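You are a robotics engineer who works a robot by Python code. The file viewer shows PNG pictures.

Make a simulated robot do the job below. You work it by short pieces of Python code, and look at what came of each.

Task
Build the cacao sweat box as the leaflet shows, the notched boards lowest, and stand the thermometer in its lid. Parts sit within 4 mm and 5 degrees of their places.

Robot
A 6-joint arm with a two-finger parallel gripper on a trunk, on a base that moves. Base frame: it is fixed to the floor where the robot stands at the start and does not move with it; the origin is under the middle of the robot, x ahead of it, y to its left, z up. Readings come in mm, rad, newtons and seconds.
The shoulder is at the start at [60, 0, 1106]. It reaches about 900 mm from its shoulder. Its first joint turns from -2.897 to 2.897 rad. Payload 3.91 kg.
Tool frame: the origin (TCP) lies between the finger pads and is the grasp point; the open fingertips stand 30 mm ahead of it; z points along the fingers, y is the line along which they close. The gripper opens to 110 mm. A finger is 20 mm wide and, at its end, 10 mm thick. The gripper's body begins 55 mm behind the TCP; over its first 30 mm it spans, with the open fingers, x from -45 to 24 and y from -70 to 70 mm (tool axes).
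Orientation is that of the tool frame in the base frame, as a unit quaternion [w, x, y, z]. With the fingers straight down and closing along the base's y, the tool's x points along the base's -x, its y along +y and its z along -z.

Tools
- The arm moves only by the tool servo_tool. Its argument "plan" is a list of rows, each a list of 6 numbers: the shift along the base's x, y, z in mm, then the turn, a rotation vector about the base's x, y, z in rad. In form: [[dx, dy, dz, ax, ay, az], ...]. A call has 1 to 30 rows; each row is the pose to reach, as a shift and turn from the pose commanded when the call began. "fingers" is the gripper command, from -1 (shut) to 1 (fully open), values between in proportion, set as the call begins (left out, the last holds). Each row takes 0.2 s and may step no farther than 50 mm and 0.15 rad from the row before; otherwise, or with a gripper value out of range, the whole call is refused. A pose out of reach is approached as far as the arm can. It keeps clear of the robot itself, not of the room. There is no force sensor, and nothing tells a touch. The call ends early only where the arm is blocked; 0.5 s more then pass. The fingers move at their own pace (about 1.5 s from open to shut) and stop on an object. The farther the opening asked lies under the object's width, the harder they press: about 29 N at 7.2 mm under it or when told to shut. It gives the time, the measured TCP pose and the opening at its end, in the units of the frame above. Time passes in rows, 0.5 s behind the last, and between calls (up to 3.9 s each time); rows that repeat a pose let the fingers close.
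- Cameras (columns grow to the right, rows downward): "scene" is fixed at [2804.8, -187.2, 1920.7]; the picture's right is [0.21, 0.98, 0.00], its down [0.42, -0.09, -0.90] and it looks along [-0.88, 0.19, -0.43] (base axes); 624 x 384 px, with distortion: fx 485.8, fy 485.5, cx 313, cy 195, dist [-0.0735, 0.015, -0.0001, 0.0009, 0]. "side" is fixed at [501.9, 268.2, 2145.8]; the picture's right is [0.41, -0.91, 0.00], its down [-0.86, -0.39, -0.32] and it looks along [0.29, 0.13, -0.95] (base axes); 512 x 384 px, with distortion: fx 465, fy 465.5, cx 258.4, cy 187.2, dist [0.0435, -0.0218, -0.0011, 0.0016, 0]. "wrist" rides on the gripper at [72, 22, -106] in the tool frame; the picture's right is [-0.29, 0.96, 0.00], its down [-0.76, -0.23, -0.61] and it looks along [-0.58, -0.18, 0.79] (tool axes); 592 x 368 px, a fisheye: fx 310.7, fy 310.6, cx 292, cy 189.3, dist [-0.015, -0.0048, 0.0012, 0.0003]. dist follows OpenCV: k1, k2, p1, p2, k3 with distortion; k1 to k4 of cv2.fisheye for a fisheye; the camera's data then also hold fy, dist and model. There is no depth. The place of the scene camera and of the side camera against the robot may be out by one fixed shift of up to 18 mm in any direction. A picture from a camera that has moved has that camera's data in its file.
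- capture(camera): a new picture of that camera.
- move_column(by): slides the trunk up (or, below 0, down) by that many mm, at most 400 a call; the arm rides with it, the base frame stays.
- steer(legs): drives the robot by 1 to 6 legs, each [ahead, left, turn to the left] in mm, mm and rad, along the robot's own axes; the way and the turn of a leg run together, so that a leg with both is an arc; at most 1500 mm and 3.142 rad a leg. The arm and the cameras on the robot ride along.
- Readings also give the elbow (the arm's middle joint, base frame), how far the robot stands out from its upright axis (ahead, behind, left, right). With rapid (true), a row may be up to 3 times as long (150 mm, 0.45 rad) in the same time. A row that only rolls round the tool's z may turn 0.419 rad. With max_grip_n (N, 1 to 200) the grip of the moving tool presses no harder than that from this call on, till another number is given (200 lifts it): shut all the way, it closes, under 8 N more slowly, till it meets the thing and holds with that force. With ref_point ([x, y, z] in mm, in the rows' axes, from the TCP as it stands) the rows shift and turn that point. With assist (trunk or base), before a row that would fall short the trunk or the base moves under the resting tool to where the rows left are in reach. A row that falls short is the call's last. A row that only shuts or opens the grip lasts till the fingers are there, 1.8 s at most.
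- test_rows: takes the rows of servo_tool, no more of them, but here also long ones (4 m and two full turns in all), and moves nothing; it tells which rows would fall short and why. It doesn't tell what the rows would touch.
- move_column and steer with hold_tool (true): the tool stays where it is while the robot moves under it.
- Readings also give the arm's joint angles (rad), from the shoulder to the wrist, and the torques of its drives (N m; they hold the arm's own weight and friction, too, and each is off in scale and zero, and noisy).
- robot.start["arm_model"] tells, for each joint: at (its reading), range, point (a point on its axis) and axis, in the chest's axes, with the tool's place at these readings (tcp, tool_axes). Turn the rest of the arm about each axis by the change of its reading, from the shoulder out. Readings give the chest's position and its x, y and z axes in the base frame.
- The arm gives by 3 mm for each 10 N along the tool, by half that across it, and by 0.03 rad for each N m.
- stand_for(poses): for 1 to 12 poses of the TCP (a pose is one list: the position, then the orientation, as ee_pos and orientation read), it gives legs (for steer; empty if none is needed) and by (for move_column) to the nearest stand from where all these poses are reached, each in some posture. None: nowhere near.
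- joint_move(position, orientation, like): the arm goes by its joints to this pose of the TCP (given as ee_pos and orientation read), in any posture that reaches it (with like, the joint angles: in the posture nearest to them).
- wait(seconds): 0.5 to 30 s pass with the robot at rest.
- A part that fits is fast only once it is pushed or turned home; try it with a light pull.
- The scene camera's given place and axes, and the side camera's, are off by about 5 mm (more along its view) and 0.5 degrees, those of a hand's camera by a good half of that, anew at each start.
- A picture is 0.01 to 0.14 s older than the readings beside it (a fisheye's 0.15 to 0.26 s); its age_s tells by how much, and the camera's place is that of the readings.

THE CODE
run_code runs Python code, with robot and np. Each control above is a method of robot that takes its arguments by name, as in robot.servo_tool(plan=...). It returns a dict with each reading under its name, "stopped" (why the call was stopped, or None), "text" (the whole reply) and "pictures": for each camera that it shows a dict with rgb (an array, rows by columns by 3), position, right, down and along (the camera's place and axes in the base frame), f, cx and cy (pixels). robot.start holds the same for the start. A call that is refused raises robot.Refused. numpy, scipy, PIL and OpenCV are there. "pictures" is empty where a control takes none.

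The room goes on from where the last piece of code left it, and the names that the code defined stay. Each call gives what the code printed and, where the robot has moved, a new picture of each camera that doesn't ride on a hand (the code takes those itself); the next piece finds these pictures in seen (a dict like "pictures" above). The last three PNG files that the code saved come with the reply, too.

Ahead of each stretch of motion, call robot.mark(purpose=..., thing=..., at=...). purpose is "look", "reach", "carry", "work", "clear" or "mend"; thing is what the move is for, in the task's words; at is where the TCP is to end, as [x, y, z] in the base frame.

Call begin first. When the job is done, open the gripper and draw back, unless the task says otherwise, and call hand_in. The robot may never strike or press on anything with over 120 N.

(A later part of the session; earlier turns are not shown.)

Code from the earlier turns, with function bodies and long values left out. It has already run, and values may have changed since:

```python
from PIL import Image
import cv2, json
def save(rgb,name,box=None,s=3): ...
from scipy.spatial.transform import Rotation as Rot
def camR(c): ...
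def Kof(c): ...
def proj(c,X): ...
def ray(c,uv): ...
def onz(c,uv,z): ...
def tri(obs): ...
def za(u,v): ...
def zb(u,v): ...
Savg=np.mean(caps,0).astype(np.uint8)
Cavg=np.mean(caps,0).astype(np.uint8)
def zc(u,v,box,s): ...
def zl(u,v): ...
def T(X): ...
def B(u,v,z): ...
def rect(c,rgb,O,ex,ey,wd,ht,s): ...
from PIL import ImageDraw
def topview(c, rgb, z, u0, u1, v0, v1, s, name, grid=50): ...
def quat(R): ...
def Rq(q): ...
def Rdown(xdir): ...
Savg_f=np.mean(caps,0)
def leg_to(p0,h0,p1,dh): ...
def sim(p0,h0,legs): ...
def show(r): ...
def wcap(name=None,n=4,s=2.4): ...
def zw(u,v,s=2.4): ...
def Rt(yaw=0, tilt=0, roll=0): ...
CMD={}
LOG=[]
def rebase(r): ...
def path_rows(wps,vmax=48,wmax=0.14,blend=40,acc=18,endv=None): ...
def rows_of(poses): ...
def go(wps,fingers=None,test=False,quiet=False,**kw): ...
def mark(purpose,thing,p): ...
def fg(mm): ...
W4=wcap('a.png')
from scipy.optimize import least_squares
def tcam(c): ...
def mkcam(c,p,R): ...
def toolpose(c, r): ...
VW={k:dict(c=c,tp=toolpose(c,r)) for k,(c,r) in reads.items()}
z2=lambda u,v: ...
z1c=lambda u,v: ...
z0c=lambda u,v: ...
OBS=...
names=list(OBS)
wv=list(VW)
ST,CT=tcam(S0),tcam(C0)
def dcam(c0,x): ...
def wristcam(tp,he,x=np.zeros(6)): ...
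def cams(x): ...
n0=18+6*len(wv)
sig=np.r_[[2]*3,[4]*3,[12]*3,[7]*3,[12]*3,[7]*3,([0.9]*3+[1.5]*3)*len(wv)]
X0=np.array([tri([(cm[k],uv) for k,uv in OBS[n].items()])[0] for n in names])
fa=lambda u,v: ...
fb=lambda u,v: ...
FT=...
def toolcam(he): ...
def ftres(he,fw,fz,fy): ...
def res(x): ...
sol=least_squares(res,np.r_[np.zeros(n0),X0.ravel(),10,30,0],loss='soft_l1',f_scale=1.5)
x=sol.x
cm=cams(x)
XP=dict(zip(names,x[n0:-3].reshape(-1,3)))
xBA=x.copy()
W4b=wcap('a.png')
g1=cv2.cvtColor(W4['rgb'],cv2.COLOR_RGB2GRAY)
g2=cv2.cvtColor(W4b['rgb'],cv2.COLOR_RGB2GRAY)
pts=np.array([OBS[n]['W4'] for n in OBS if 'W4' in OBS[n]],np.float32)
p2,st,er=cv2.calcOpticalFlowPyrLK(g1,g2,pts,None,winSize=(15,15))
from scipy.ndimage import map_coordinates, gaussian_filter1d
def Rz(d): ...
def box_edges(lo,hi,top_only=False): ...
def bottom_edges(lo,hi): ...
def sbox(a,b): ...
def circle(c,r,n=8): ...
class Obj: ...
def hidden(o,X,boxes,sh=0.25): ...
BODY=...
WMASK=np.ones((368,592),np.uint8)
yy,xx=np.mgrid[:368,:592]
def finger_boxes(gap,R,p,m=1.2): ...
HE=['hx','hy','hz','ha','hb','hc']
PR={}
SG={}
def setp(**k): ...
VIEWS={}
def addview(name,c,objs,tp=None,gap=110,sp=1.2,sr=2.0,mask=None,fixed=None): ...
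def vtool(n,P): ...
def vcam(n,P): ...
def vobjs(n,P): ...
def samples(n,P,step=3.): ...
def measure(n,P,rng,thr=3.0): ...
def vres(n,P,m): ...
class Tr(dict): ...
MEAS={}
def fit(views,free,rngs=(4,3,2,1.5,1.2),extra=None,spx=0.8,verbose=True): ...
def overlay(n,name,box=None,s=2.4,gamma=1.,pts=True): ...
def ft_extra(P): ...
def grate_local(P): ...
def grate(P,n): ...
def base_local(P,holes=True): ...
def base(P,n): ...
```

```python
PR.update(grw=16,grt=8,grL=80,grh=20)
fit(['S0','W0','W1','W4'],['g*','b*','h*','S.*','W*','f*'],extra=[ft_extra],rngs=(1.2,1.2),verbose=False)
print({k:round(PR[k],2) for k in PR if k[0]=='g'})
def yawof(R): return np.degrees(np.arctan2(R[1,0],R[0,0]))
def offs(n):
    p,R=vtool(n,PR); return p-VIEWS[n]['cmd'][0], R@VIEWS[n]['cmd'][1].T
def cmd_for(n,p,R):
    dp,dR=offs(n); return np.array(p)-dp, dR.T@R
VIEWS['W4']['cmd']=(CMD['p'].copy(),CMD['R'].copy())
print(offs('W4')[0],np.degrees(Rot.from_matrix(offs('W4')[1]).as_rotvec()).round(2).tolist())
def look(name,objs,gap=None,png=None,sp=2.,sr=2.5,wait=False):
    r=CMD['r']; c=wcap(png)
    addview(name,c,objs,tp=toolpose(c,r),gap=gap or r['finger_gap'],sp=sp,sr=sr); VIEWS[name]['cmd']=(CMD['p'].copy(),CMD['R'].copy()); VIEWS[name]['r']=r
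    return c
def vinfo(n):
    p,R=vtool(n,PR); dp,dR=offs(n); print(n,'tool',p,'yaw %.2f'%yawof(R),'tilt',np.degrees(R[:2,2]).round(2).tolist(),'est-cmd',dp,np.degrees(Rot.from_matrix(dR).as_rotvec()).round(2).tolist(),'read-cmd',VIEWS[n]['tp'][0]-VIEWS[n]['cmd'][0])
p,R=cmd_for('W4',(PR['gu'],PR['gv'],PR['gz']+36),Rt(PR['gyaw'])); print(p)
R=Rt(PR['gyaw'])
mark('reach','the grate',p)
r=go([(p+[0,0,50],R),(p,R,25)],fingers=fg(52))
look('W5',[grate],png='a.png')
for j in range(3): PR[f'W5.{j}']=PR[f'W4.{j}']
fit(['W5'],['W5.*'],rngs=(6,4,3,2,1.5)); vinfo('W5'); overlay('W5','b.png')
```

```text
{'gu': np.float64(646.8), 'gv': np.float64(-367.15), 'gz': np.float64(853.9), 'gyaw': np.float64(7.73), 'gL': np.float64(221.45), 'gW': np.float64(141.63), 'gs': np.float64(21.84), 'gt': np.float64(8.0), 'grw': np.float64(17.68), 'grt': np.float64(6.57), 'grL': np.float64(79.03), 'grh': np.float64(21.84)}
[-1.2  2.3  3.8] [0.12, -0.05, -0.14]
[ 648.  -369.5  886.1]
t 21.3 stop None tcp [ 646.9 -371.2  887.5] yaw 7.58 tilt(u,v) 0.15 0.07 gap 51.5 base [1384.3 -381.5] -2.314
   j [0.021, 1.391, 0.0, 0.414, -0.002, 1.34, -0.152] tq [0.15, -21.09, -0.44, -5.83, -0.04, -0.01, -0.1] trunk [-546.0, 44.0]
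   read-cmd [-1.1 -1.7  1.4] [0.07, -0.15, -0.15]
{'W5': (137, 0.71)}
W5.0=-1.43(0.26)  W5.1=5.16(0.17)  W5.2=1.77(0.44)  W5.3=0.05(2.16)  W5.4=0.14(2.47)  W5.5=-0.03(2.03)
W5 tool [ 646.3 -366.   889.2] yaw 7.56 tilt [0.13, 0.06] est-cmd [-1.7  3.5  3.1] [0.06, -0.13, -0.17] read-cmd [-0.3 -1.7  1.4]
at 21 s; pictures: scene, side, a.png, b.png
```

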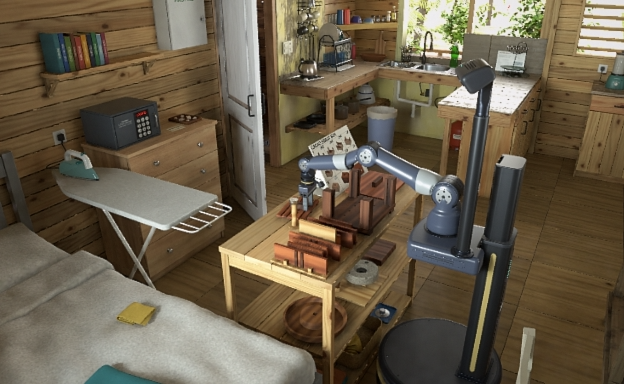

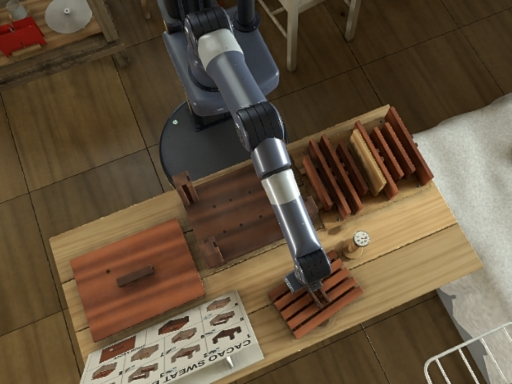

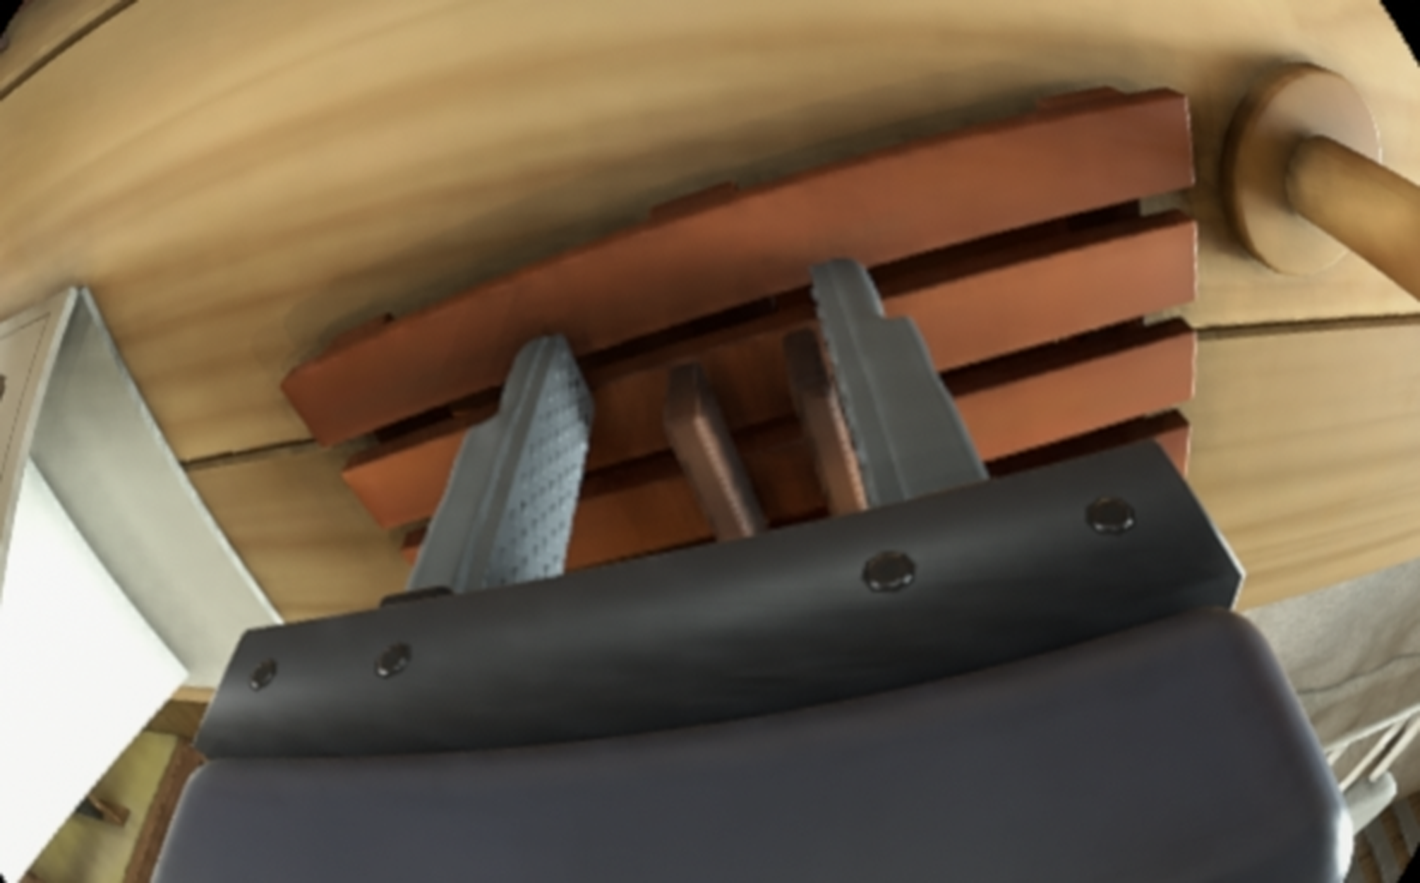

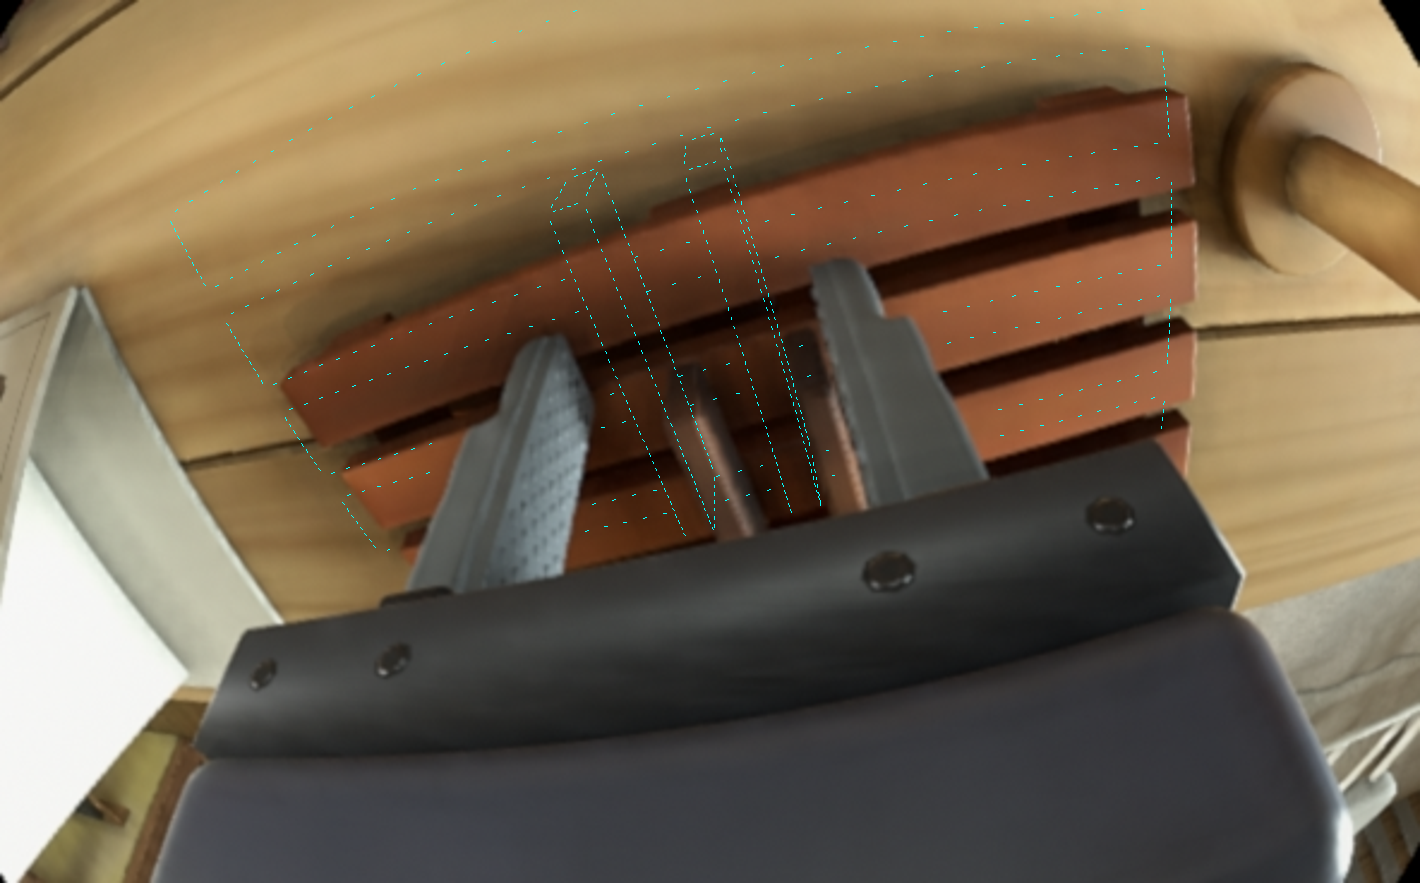

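```python
def scap(cam='side',n=4): return np.mean([robot.capture(camera=cam)['pictures'][cam]['rgb'].astype(float) for i in range(n)],0)
s5=scap(); save(s5.astype(np.uint8),'a.png',(160,100,440,360),4.5)
VIEWS['W5']['img']=wcap()['rgbf']
for j in range(6): PR[f'W5.{j}']=PR[f'W4.{j}']
c5=vcam('W5',PR); a=onz(c5,zw(283,385),854)[0]; b=onz(c5,zw(1184,98),854)[0]; print(a,b,np.linalg.norm(a-b))
d=(a-b)/np.linalg.norm(a-b); yaw=np.degrees(np.arctan2(-d[0],d[1])); ctr=(a+b)/2-Rz(yaw)[:,0]*70.8; print(ctr,yaw)
setp(g2u=(ctr[0],10),g2v=(ctr[1],10),g2yaw=(yaw,4))
def grate2(P,n): return Obj(*grate_local(P),Rz(P['g2yaw']),np.array([P['g2u'],P['g2v'],P['gz']]))
VIEWS['W5']['objs']=[grate2]
fit(['W5'],['g2*','W5.2'],rngs=(4,3,2,1.5)); vinfo('W5'); overlay('W5','b.png')
g1=cv2.cvtColor(Savg,cv2.COLOR_RGB2GRAY); g2=cv2.cvtColor(s5.astype(np.uint8),cv2.COLOR_RGB2GRAY)
pts=np.array([zb(995,445),zb(452,265),zb(530,462),zb(234,544),zb(1085,55),zb(943,385),zb(621,601),zb(584,425)],np.float32)
p2,st,er=cv2.calcOpticalFlowPyrLK(g1,g2,pts,None,winSize=(11,11),maxLevel=1); print((p2-pts).round(2))
```

```text
[ 650.2 -260.7  854. ] [ 691.1 -480.1  854. ] 223.13470019027045
[ 601.  -383.4  854. ] 10.543716595572922
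{'W5': (278, 0.34)}
W5.2=0.33(0.14)  g2u=602.89(0.09)  g2v=-383.10(0.09)  g2yaw=10.39(0.05)
W5 tool [ 646.9 -367.4  887.8] yaw 7.58 tilt [0.07, 0.09] est-cmd [-1.1  2.1  1.7] [0.09, -0.07, -0.15] read-cmd [-0.3 -1.7  1.4]
[[  0.   -0. ]
 [-40.8 -43.3]
 [ -0.1   0.2]
 [  0.   -0. ]
 [ -0.1   0.1]
 [ -0.    0.1]
 [  0.6   1.5]
 [ -0.1  -0.1]]
at 21 s; pictures: a.png, b.png
```

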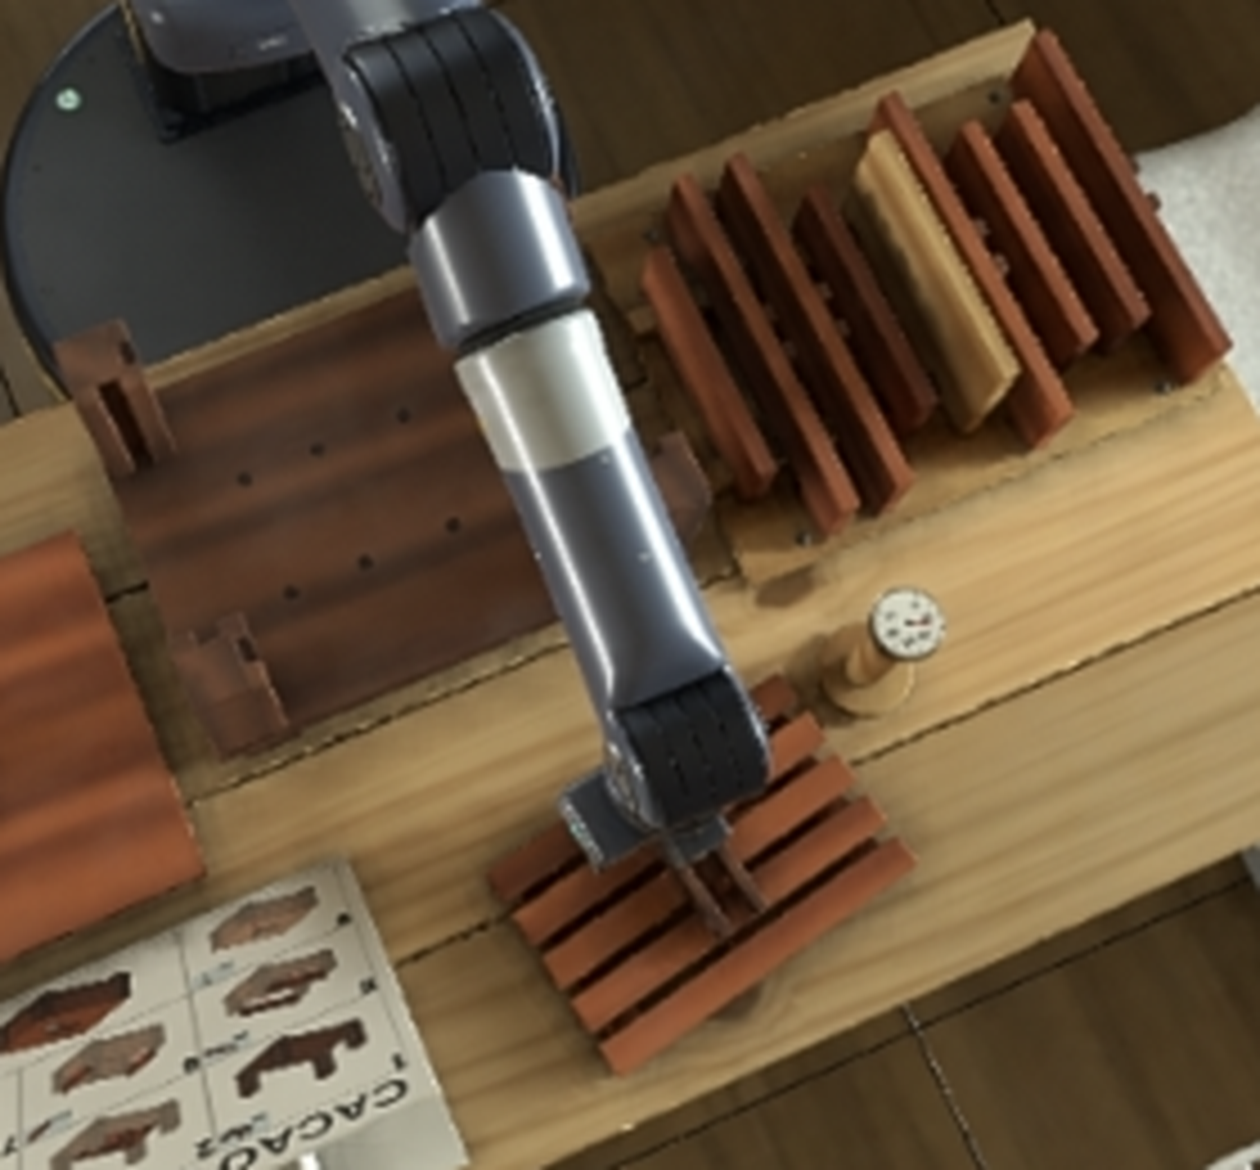

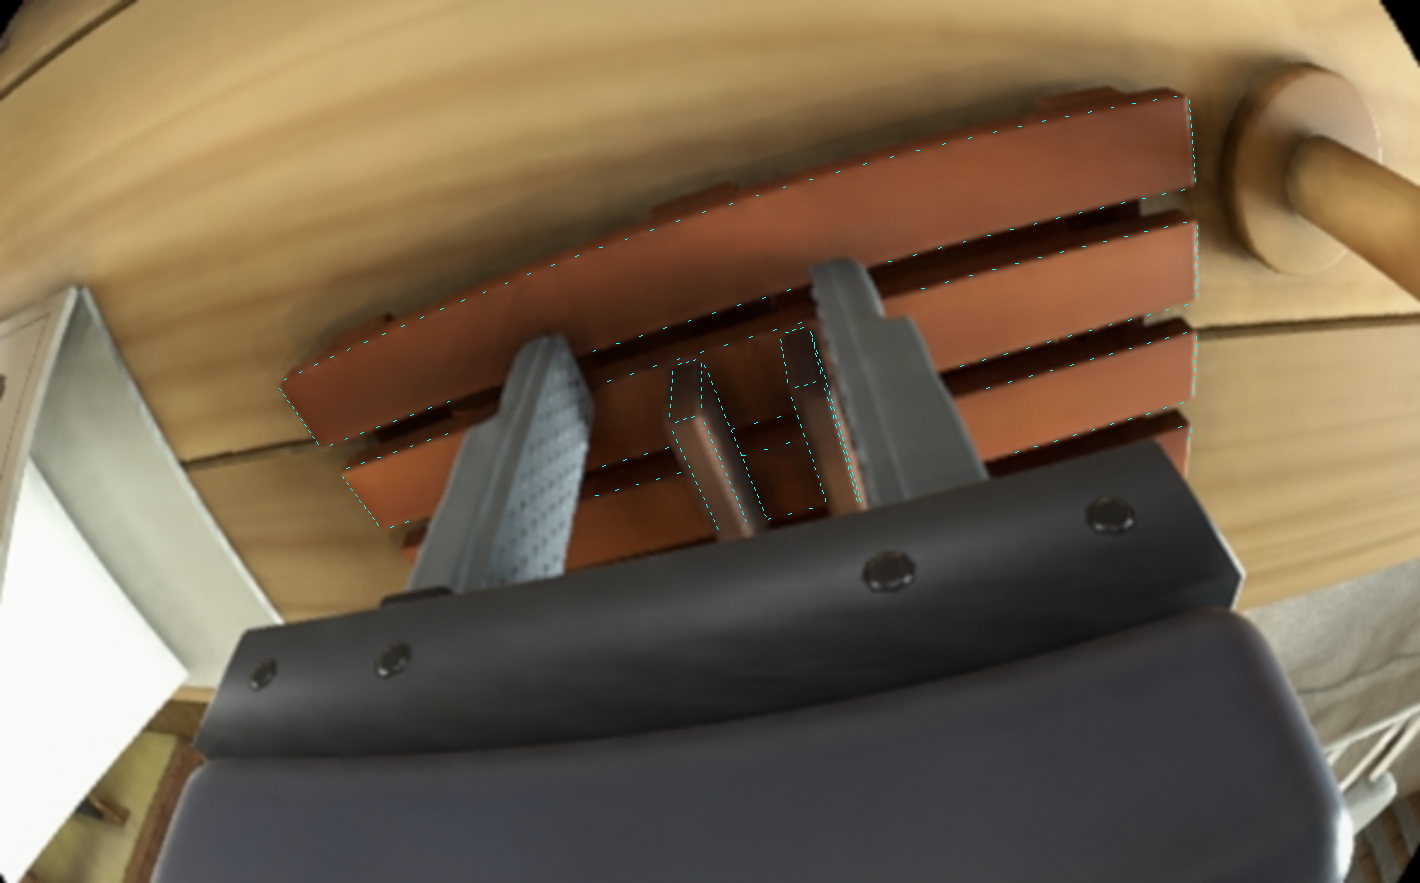

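```python
dp=np.array([-1.1,2.1,2.2]); Rg=Rt(PR['g2yaw']+0.15,12)
tip=np.array([PR['g2u'],PR['g2v'],PR['gz']+6])      # fingertip centre
p=tip-Rg[:,2]*30+np.array([-2,0,0])-dp; print(p)
wps=[(CMD['p']+[-8,-5,18],Rt(8.5,3)),(p+[4,0,18],Rg),(p,Rg,15)]
t=go(wps,test=True,blend=20)
if 'every row' in t['text']:
    mark('mend','the grate',p)
    r=go(wps,blend=20)
    look('W6',[grate2],png='a.png')
    for j in range(3): PR[f'W6.{j}']=PR[f'W5.{j}']
    fit(['W6'],['W6.*'],rngs=(5,4,3,2,1.5)); vinfo('W6'); overlay('W6','a.png')
```

```text
[ 608.1 -384.1  887. ]
5 rows: every row is in reach
t 22.6 stop None tcp [ 607.8 -385.3  889.9] yaw 10.48 tilt(u,v) -11.53 -2.14 gap 51.6 base [1384.3 -381.5] -2.314
   j [0.01, 1.377, 0.0, 0.449, 0.045, 1.112, -0.209] tq [0.69, -21.91, -0.27, -6.1, 0.0, -0.24, -0.07] trunk [-546.0, 44.0]
   read-cmd [-0.3 -1.3  2.9] [0.03, -0.18, -0.06]
{'W6': (194, 0.64)}
W6.0=-2.87(0.23)  W6.1=2.66(0.14)  W6.2=-1.71(0.27)  W6.3=1.69(2.19)  W6.4=-0.02(2.17)  W6.5=-1.20(1.97)
W6 tool [ 606.  -382.4  888.2] yaw 10.45 tilt [-11.61, -2.1] est-cmd [-2.2  1.7  1.2] [0.06, -0.11, -0.09] read-cmd [ 0.7 -1.   2.9]
at 23 s; pictures: scene, side, a.png
```

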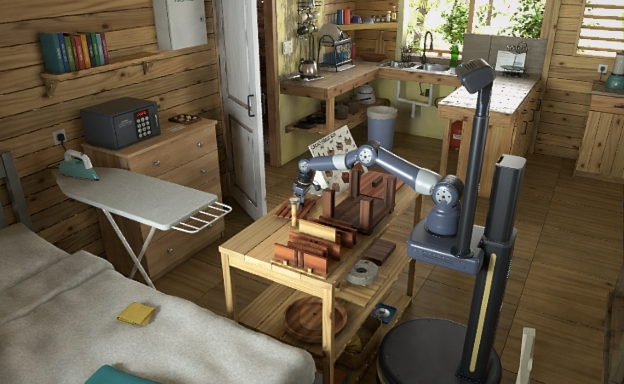

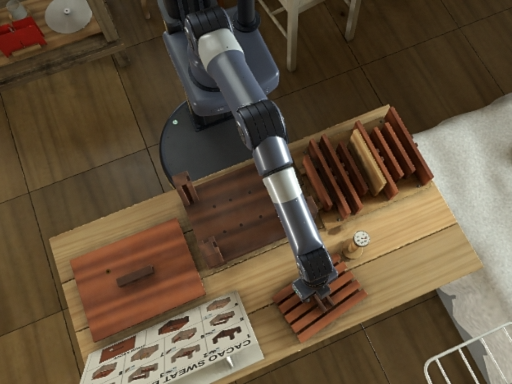

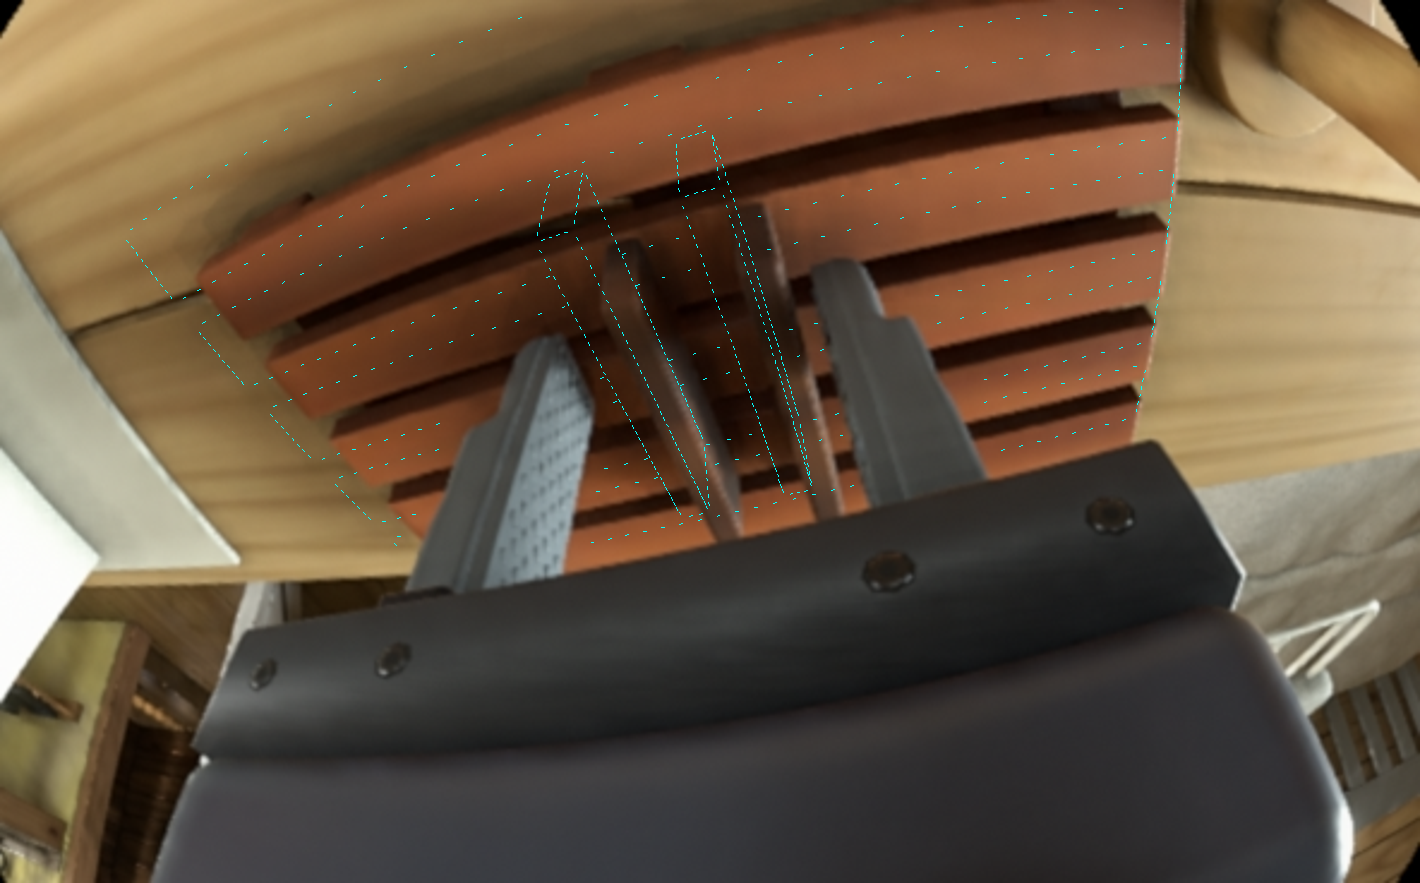

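```python
for j in range(6): PR[f'W6.{j}']=PR[f'W5.{j}']
c6=vcam('W6',PR); a=onz(c6,zw(268,362),854)[0]; b=onz(c6,zw(1178,117),854)[0]; print(a,b,np.linalg.norm(a-b))
d=(a-b)/np.linalg.norm(a-b); yaw=np.degrees(np.arctan2(-d[0],d[1])); ctr=(a+b)/2-Rz(yaw)[:,0]*40.8; print(ctr,yaw)
setp(g3u=(ctr[0],10),g3v=(ctr[1],10),g3yaw=(yaw,4))
def grate3(P,n): return Obj(*grate_local(P),Rz(P['g3yaw']),np.array([P['g3u'],P['g3v'],P['gz']]))
VIEWS['W6']['objs']=[grate3]
fit(['W6'],['g3*','W6.2'],rngs=(4,3,2,1.5)); vinfo('W6'); overlay('W6','b.png',gamma=0.7)
s6=scap(); addview('S6',dict(rgbf=s6),[grate3],fixed='S'); addview('S5',dict(rgbf=s5),[grate2],fixed='S')
overlay('S6','a.png',(260,240,380,350),8); overlay('S5','c.png',(260,240,380,350),8)
```

```text
[ 608.8 -279.   854. ] [ 647.5 -488.1  854. ] 212.64603393669898
[ 588.  -390.9  854. ] 10.471651480870507
{'W6': (456, 0.37)}
W6.2=2.97(0.12)  g3u=586.09(0.09)  g3v=-390.12(0.06)  g3yaw=10.35(0.04)
W6 tool [ 608.  -381.3  892.9] yaw 10.54 tilt [-11.68, -2.19] est-cmd [-0.1  2.8  5.9] [-0.01, -0.04, 0.0] read-cmd [ 0.7 -1.   2.9]
at 23 s; pictures: b.png, a.png, c.png
```

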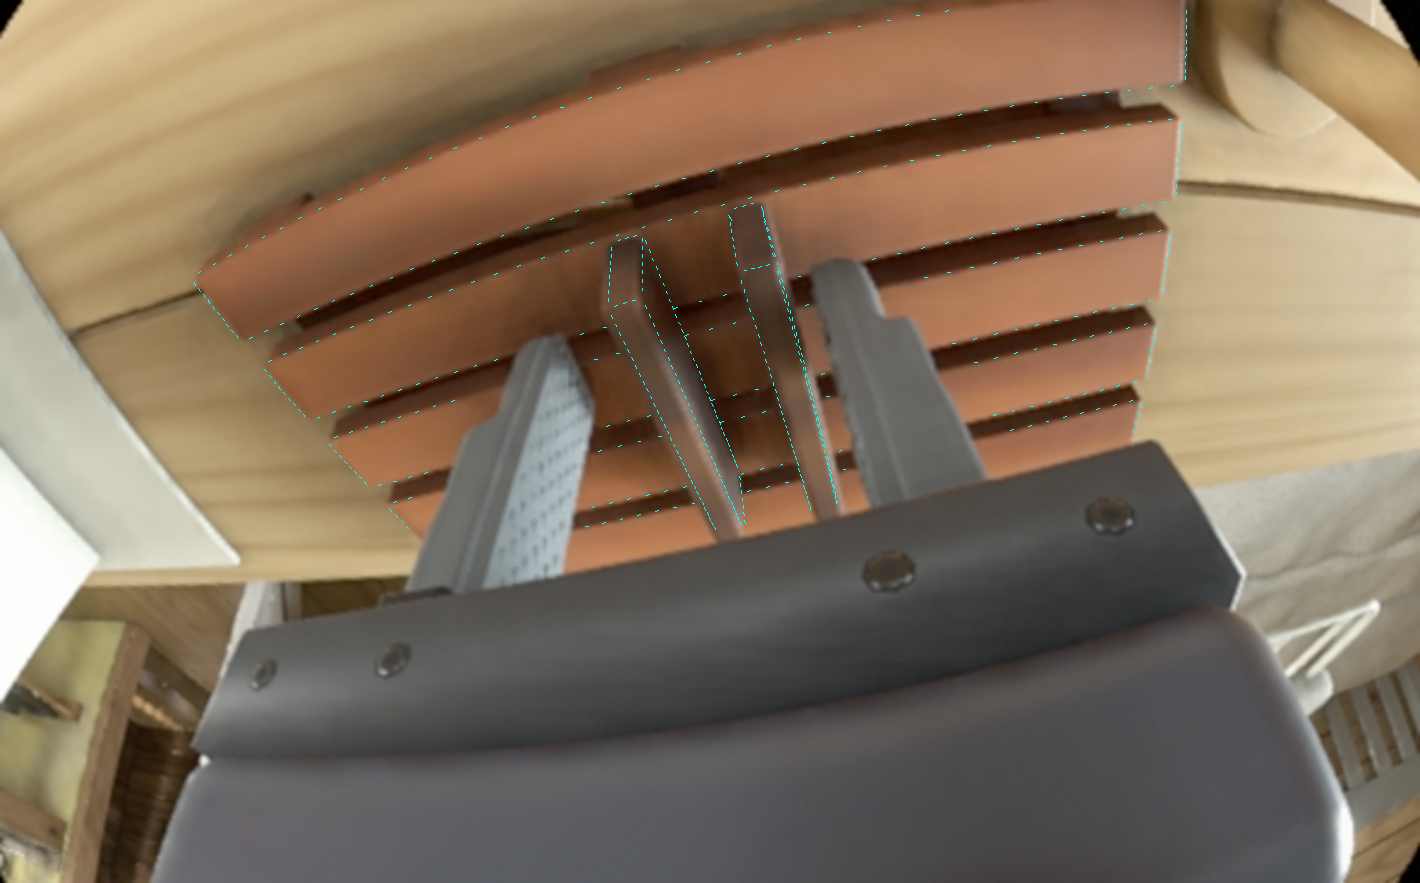

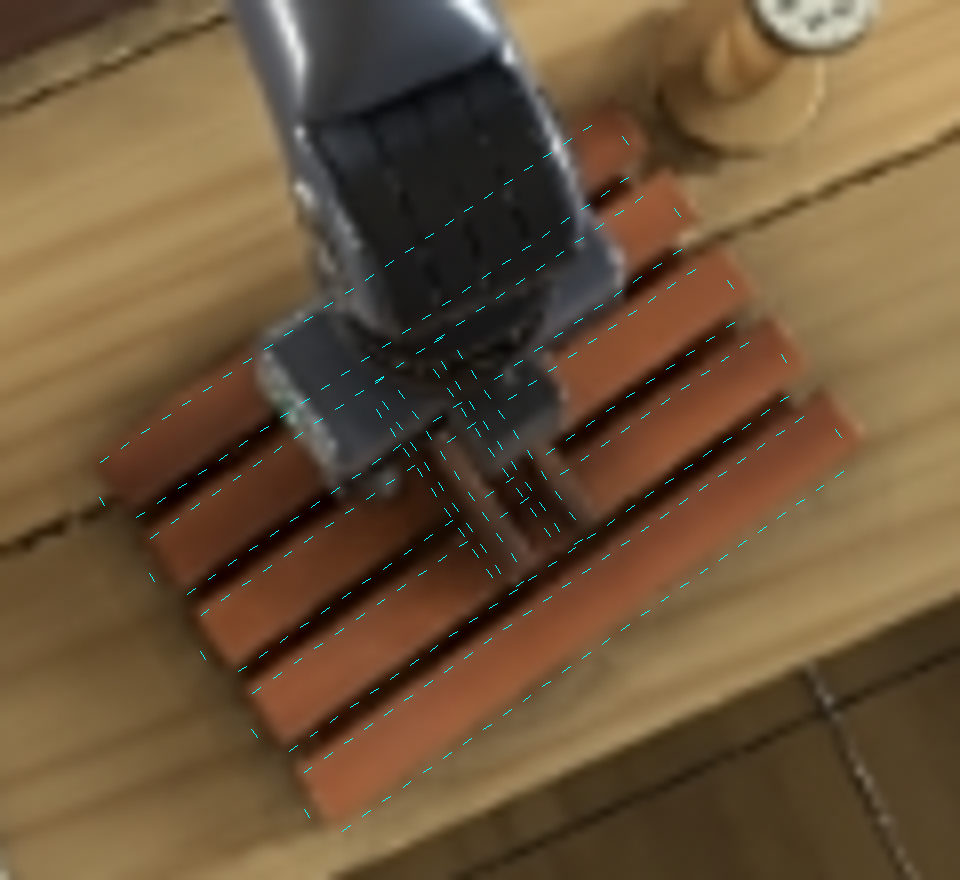

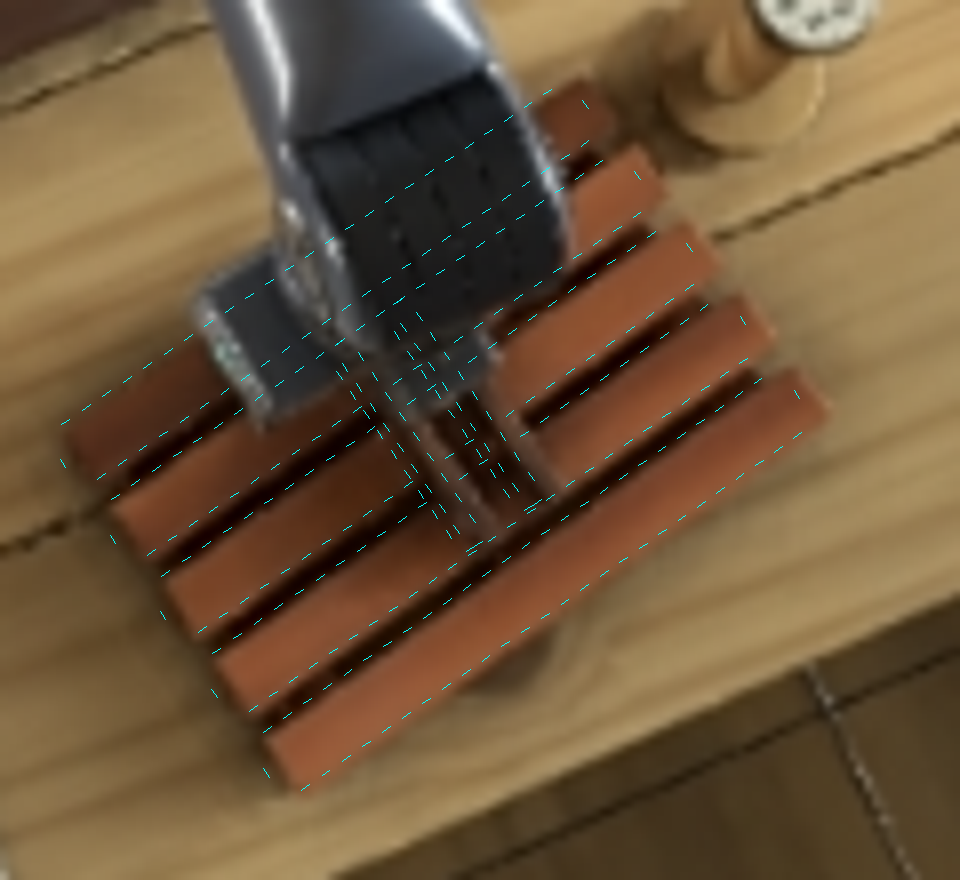

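```python
def rest(s=0.5):
    r=robot.wait(seconds=s); CMD['r']=r; return r
r=rest(); show(r); print('read-cmd',T(r['ee_pos'])-CMD['p'])
look('W7',[grate3],png='a.png'); s7=scap()
msk=np.ones((384,512),np.uint8); cv2.fillPoly(msk,[np.array([(285,230),(328,230),(341,275),(333,300),(300,305),(288,285)])],0)
addview('S7',dict(rgbf=s7),[grate3],fixed='S',mask=msk)
print('side change',np.abs(s7-s6)[300:345,270:370].mean(),np.abs(s7-s6)[340:380,380:420].mean())
PR['g3v']-=5
fit(['S7'],['g3*'],rngs=(2,1.5,1.2))
fit(['W7','S7'],['g3*','W7.*'],rngs=(6,4,3,2,1.5)); vinfo('W7'); overlay('W7','a.png',gamma=0.7)
```

```text
t 23.1 stop None tcp [ 607.7 -385.3  889.9] yaw 10.48 tilt(u,v) -11.53 -2.14 gap 51.6 base [1384.3 -381.5] -2.314
   j [0.01, 1.379, 0.0, 0.447, 0.045, 1.112, -0.209] tq [-0.39, -21.06, -0.27, -6.3, 0.04, -0.18, 0.02] trunk [-546.0, 44.0]
read-cmd [-0.4 -1.2  2.9]
side change 0.525074074074074 0.4384375
{'S7': (163, 0.13)}
g3u=590.01(0.26)  g3v=-394.49(0.92)  g3yaw=10.52(0.16)
{'W7': (441, 0.29), 'S7': (165, 0.12)}
g3u=589.89(0.24)  g3v=-393.98(0.79)  g3yaw=10.52(0.11)  W7.0=1.35(0.25)  W7.1=-0.36(0.79)  W7.2=-3.18(0.12)  W7.3=-1.39(1.06)  W7.4=-0.71(1.42)  W7.5=-0.17(1.93)
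W7 tool [ 610.1 -385.3  886.8] yaw 10.47 tilt [-11.58, -2.29] est-cmd [ 2.  -1.3 -0.3] [-0.12, -0.14, -0.04] read-cmd [ 0.7 -0.9  2.9]
at 23 s; pictures: scene, side, a.png
```

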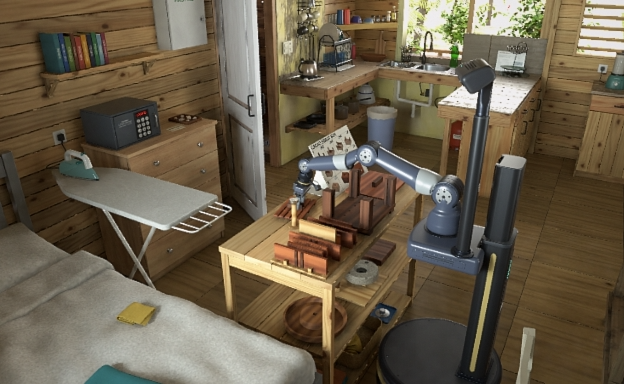

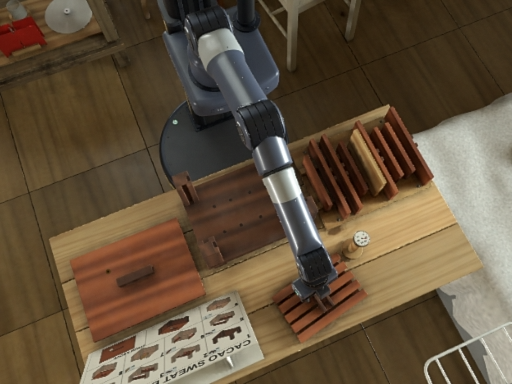

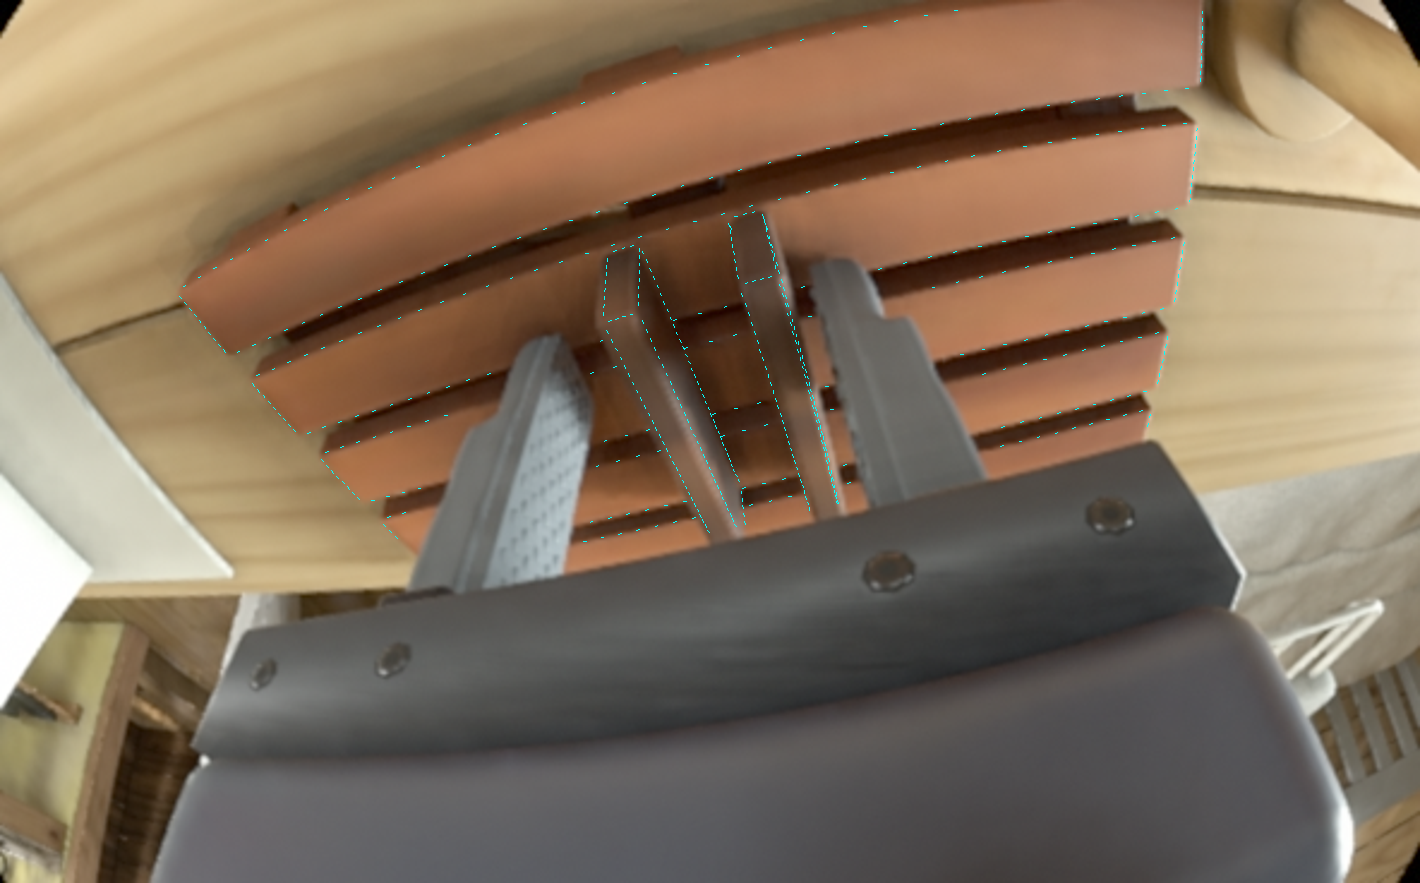

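```python
def grip(f,**kw):
    r=robot.servo_tool(plan=[[0,0,0,0,0,0]],fingers=float(f),**kw); CMD['r']=r; LOG.append((CMD['p'].copy(),CMD['R'].copy(),{k:v for k,v in r.items() if k!='pictures'}))
    show(r); print('   read-cmd',T(r['ee_pos'])-CMD['p']); return r
p=CMD['p']+np.array([0.9,-4.7,1.8])
mark('reach','the grate',p)
r=go([(p,CMD['R'],6)],fingers=fg(42),quiet=True)
r=grip(-1)
look('W8',[grate3],png='a.png')
def rel_fit(n,pref,local):
    pass
setp(g4u=(PR['g3u'],3),g4v=(PR['g3v'],3),g4yaw=(PR['g3yaw'],2))
for j in range(6): PR[f'W8.{j}']=PR[f'W7.{j}']
fit(['W8'],['W8.*'],rngs=(6,4,3,2,1.5)); vinfo('W8'); overlay('W8','a.png',gamma=0.7)
```

```text
t 24.4 stop None tcp [ 608.1 -389.1  890.2] yaw 10.74 tilt(u,v) -11.39 -2.09 gap 33.3 base [1384.3 -381.5] -2.314
   j [0.005, 1.379, 0.0, 0.447, 0.042, 1.115, -0.202] tq [0.05, -23.95, -0.52, -6.69, 0.04, -0.3, -0.02] trunk [-546.0, 44.0]
   read-cmd [-0.9 -0.3  1.4]
{'W8': (443, 0.25)}
W8.0=1.46(0.08)  W8.1=-1.08(0.09)  W8.2=-2.16(0.11)  W8.3=-3.38(0.95)  W8.4=-3.08(1.41)  W8.5=-1.70(0.87)
W8 tool [ 610.7 -390.4  887.4] yaw 10.52 tilt [-11.3, -2.32] est-cmd [ 1.7 -1.6 -1.5] [-0.14, -0.42, 0.03] read-cmd [ 0.2 -0.5  0.7]
at 24 s; pictures: scene, side, a.png
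```

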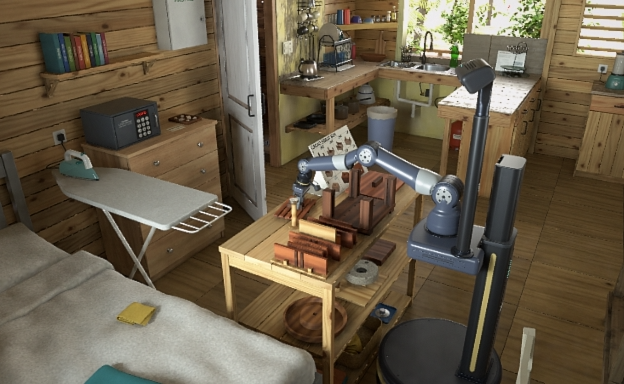

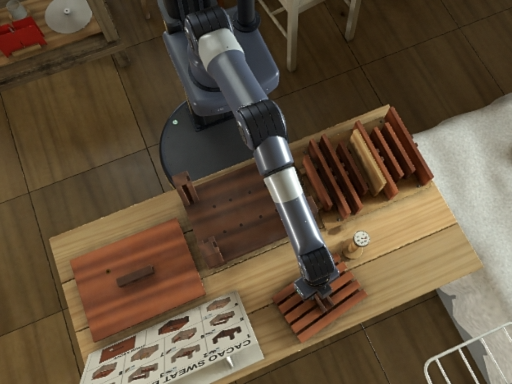

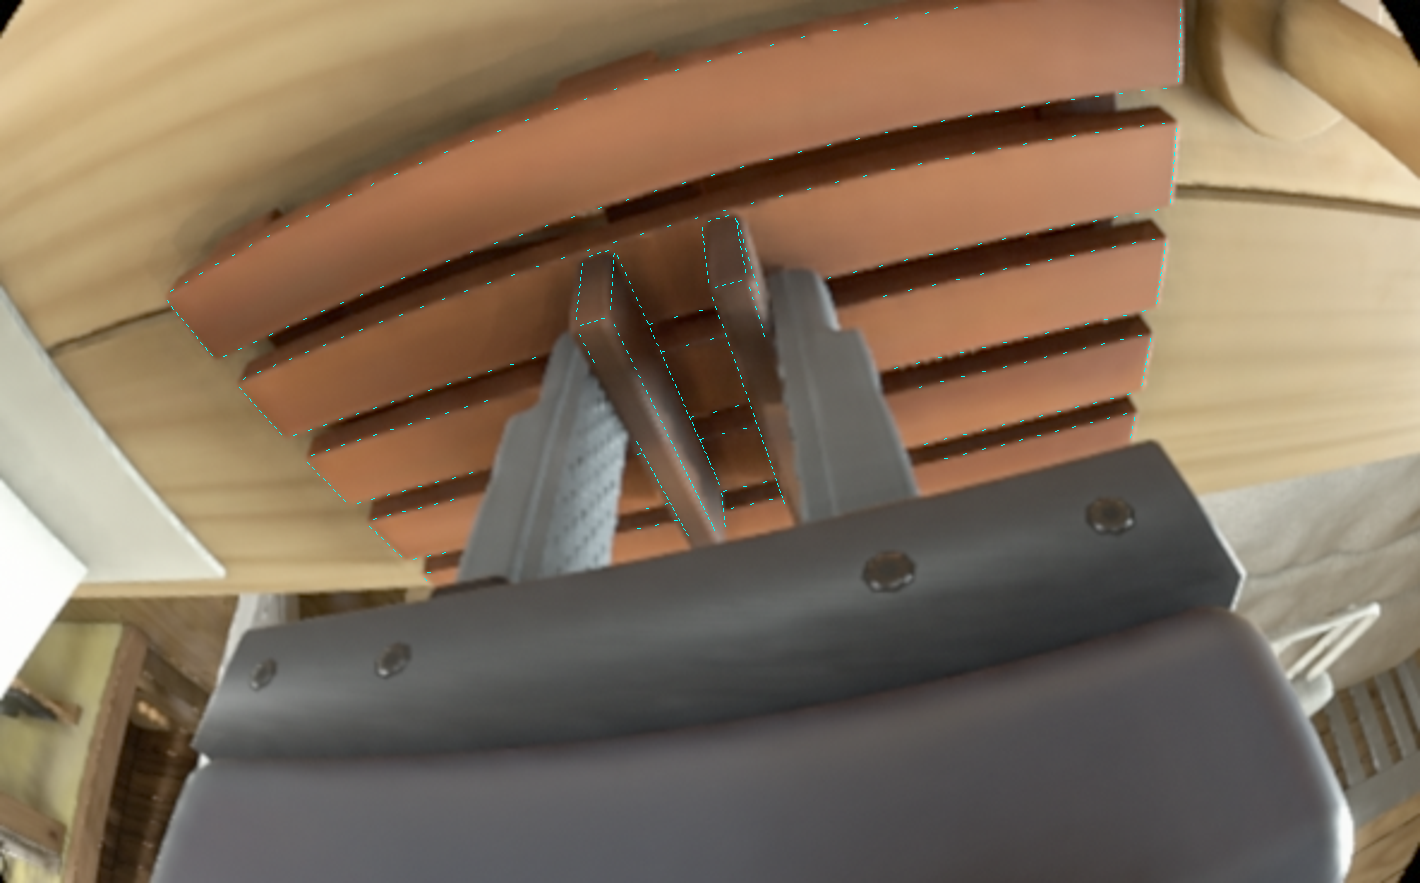

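```python
def grate_local(P):
    E=[];Bx=[]; pit=(P['gW']-P['gs'])/4
    for i in range(-2,3):
        b=((i*pit-P['gs']/2,-P['gL']/2,-P['gt']),(i*pit+P['gs']/2,P['gL']/2,0)); Bx.append(b); E+=box_edges(*b)+bottom_edges(*b)
    for s in(-1,1):
        b=sbox(np.array([-P['grL']/2,s*P['grw']/2,0]),np.array([P['grL']/2,s*(P['grw']/2+P['grt']),P['grh']])); Bx.append(b); E+=box_edges(*b)+bottom_edges(*b)
    return E,Bx
def setsig(n,sp,sr):
    for j in range(6): SG[f'{n}.{j}']=(0.,sp if j<3 else sr)
setsig('W4',8,8); setsig('W1',3,3); setsig('W0',1.2,2); setsig('W7',1.2,2); setsig('W8',1.2,2)
PR.update(grt=8,grw=17.5,gt=7); SG['grt']=(8,.3)
fit(['S0','W0','W1','W4','W7','W8','S7'],['gu','gv','gz','gyaw','gL','gW','gs','gt','gr*','g3*','b*','h*','S.*','W0*','W1*','W4*','W7*','W8*','f*'],extra=[ft_extra],rngs=(1.5,1.2,1.2))
vinfo('W7');vinfo('W8')
def inhand(n,Ro,po):
    p,R=vtool(n,PR); return R.T@Ro,R.T@(po-p)
def tool_for(ih,Ro,po):
    R=Ro@ih[0].T; return po-R@ih[1],R
ih=inhand('W8',Rz(PR['g3yaw']),np.array([PR['g3u'],PR['g3v'],PR['gz']])); print(ih[1])
pH,RH=tool_for(ih,Rz(PR['byaw']),np.array([PR['bu'],PR['bv'],PR['bz']+PR['bh']+16+22])); print(pH)
pH,RH=cmd_for('W8',pH,RH); print(pH,yawof(RH))
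wps=[(CMD['p']+[5,6,45],CMD['R'],25),((645,-350,pH[2]+4),Rt(4,12)),((760,-325,pH[2]+4),RH),(pH,RH)]
go(wps,test=True)
```

```text
{'S0': (632, 0.17), 'W0': (337, 0.12), 'W1': (468, 0.12), 'W4': (571, 0.14), 'W7': (592, 0.17), 'W8': (548, 0.19), 'S7': (269, 0.14)}
hx=-1.37(0.41)  hy=1.07(0.28)  hz=0.95(0.78)  ha=2.70(1.27)  hb=-3.64(1.46)  hc=-3.67(1.41)  S.0=2.61(4.13)  S.1=-0.59(4.68)  S.2=5.85(3.34)  S.3=-1.03(3.54)  S.4=-0.14(3.08)  S.5=-2.52(2.12)  fw=9.41(0.09)  fz=29.98(0.48)  fy=0.53(0.23)  gu=645.49(0.83)  gv=-365.58(0.98)  gz=856.80(1.03)  gyaw=7.81(0.14)  gL=220.47(0.65)  gW=141.50(0.40)  gs=21.67(0.08)  gt=8.04(0.11)  grw=18.09(0.11)  grt=8.38(0.08)  grL=78.62(0.33)  grh=19.13(0.34)  bu=892.42(1.11)  bv=-301.90(1.14)  bz=874.91(1.11)  byaw=-0.09(0.14)  bL=312.02(0.99)  bW=231.86(0.84)  bp=42.35(0.27)  bh=140.58(0.64)  bs=14.01(0.50)  bd=8.62(0.58)  bpL=318.72(1.24)  bpW=236.83(0.82)  bso=21.04(0.34)  hv1=30.02(0.58)  hv2=80.13(0.60)  hu=39.94(0.63)  hr=4.08(0.40)  W0.0=0.08(1.09)  W0.1=0.09(1.03)  W0.2=-0.07(1.05)  W0.3=-0.24(1.71)  W0.4=0.24(1.53)  W0.5=0.49(1.52)  W1.0=-1.70(1.70)  W1.1=-0.99(1.76)  W1.2=-2.24(1.38)  W1.3=-0.01(1.94)  W1.4=0.88(1.89)  W1.5=0.99(1.94)  W4.0=-0.59(0.99)  W4.1=5.03(1.05)  W4.2=5.84(0.93)  W4.3=4.77(2.65)  W4.4=12.47(4.16)  W4.5=0.27(2.39)  g3u=588.79(0.81)  g3v=-392.91(0.76)  g3yaw=10.69(0.11)  W7.0=0.24(0.76)  W7.1=0.35(0.76)  W7.2=-0.35(0.77)  W7.3=0.08(1.25)  W7.4=-0.44(1.49)  W7.5=1.23(1.39)  W8.0=0.16(0.76)  W8.1=-0.29(0.76)  W8.2=0.31(0.77)  W8.3=-0.11(1.26)  W8.4=-0.04(1.47)  W8.5=-2.01(1.39)
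W7 tool [ 609.  -384.6  889.6] yaw 10.56 tilt [-11.59, -2.22] est-cmd [ 0.9 -0.5  2.6] [-0.04, -0.12, 0.04] read-cmd [ 0.7 -0.9  2.9]
W8 tool [ 609.4 -389.6  889.8] yaw 10.55 tilt [-11.47, -2.14] est-cmd [ 0.4 -0.8  1. ] [0.05, -0.25, 0.01] read-cmd [ 0.2 -0.5  0.7]
[-13.7  -0.5  36.6]
[ 913.3 -302.5 1086.5]
[ 912.9 -301.7 1085.5] -0.2543150114138161
13 rows: every row is in reach
at 24 s; pictures: scene, side
```

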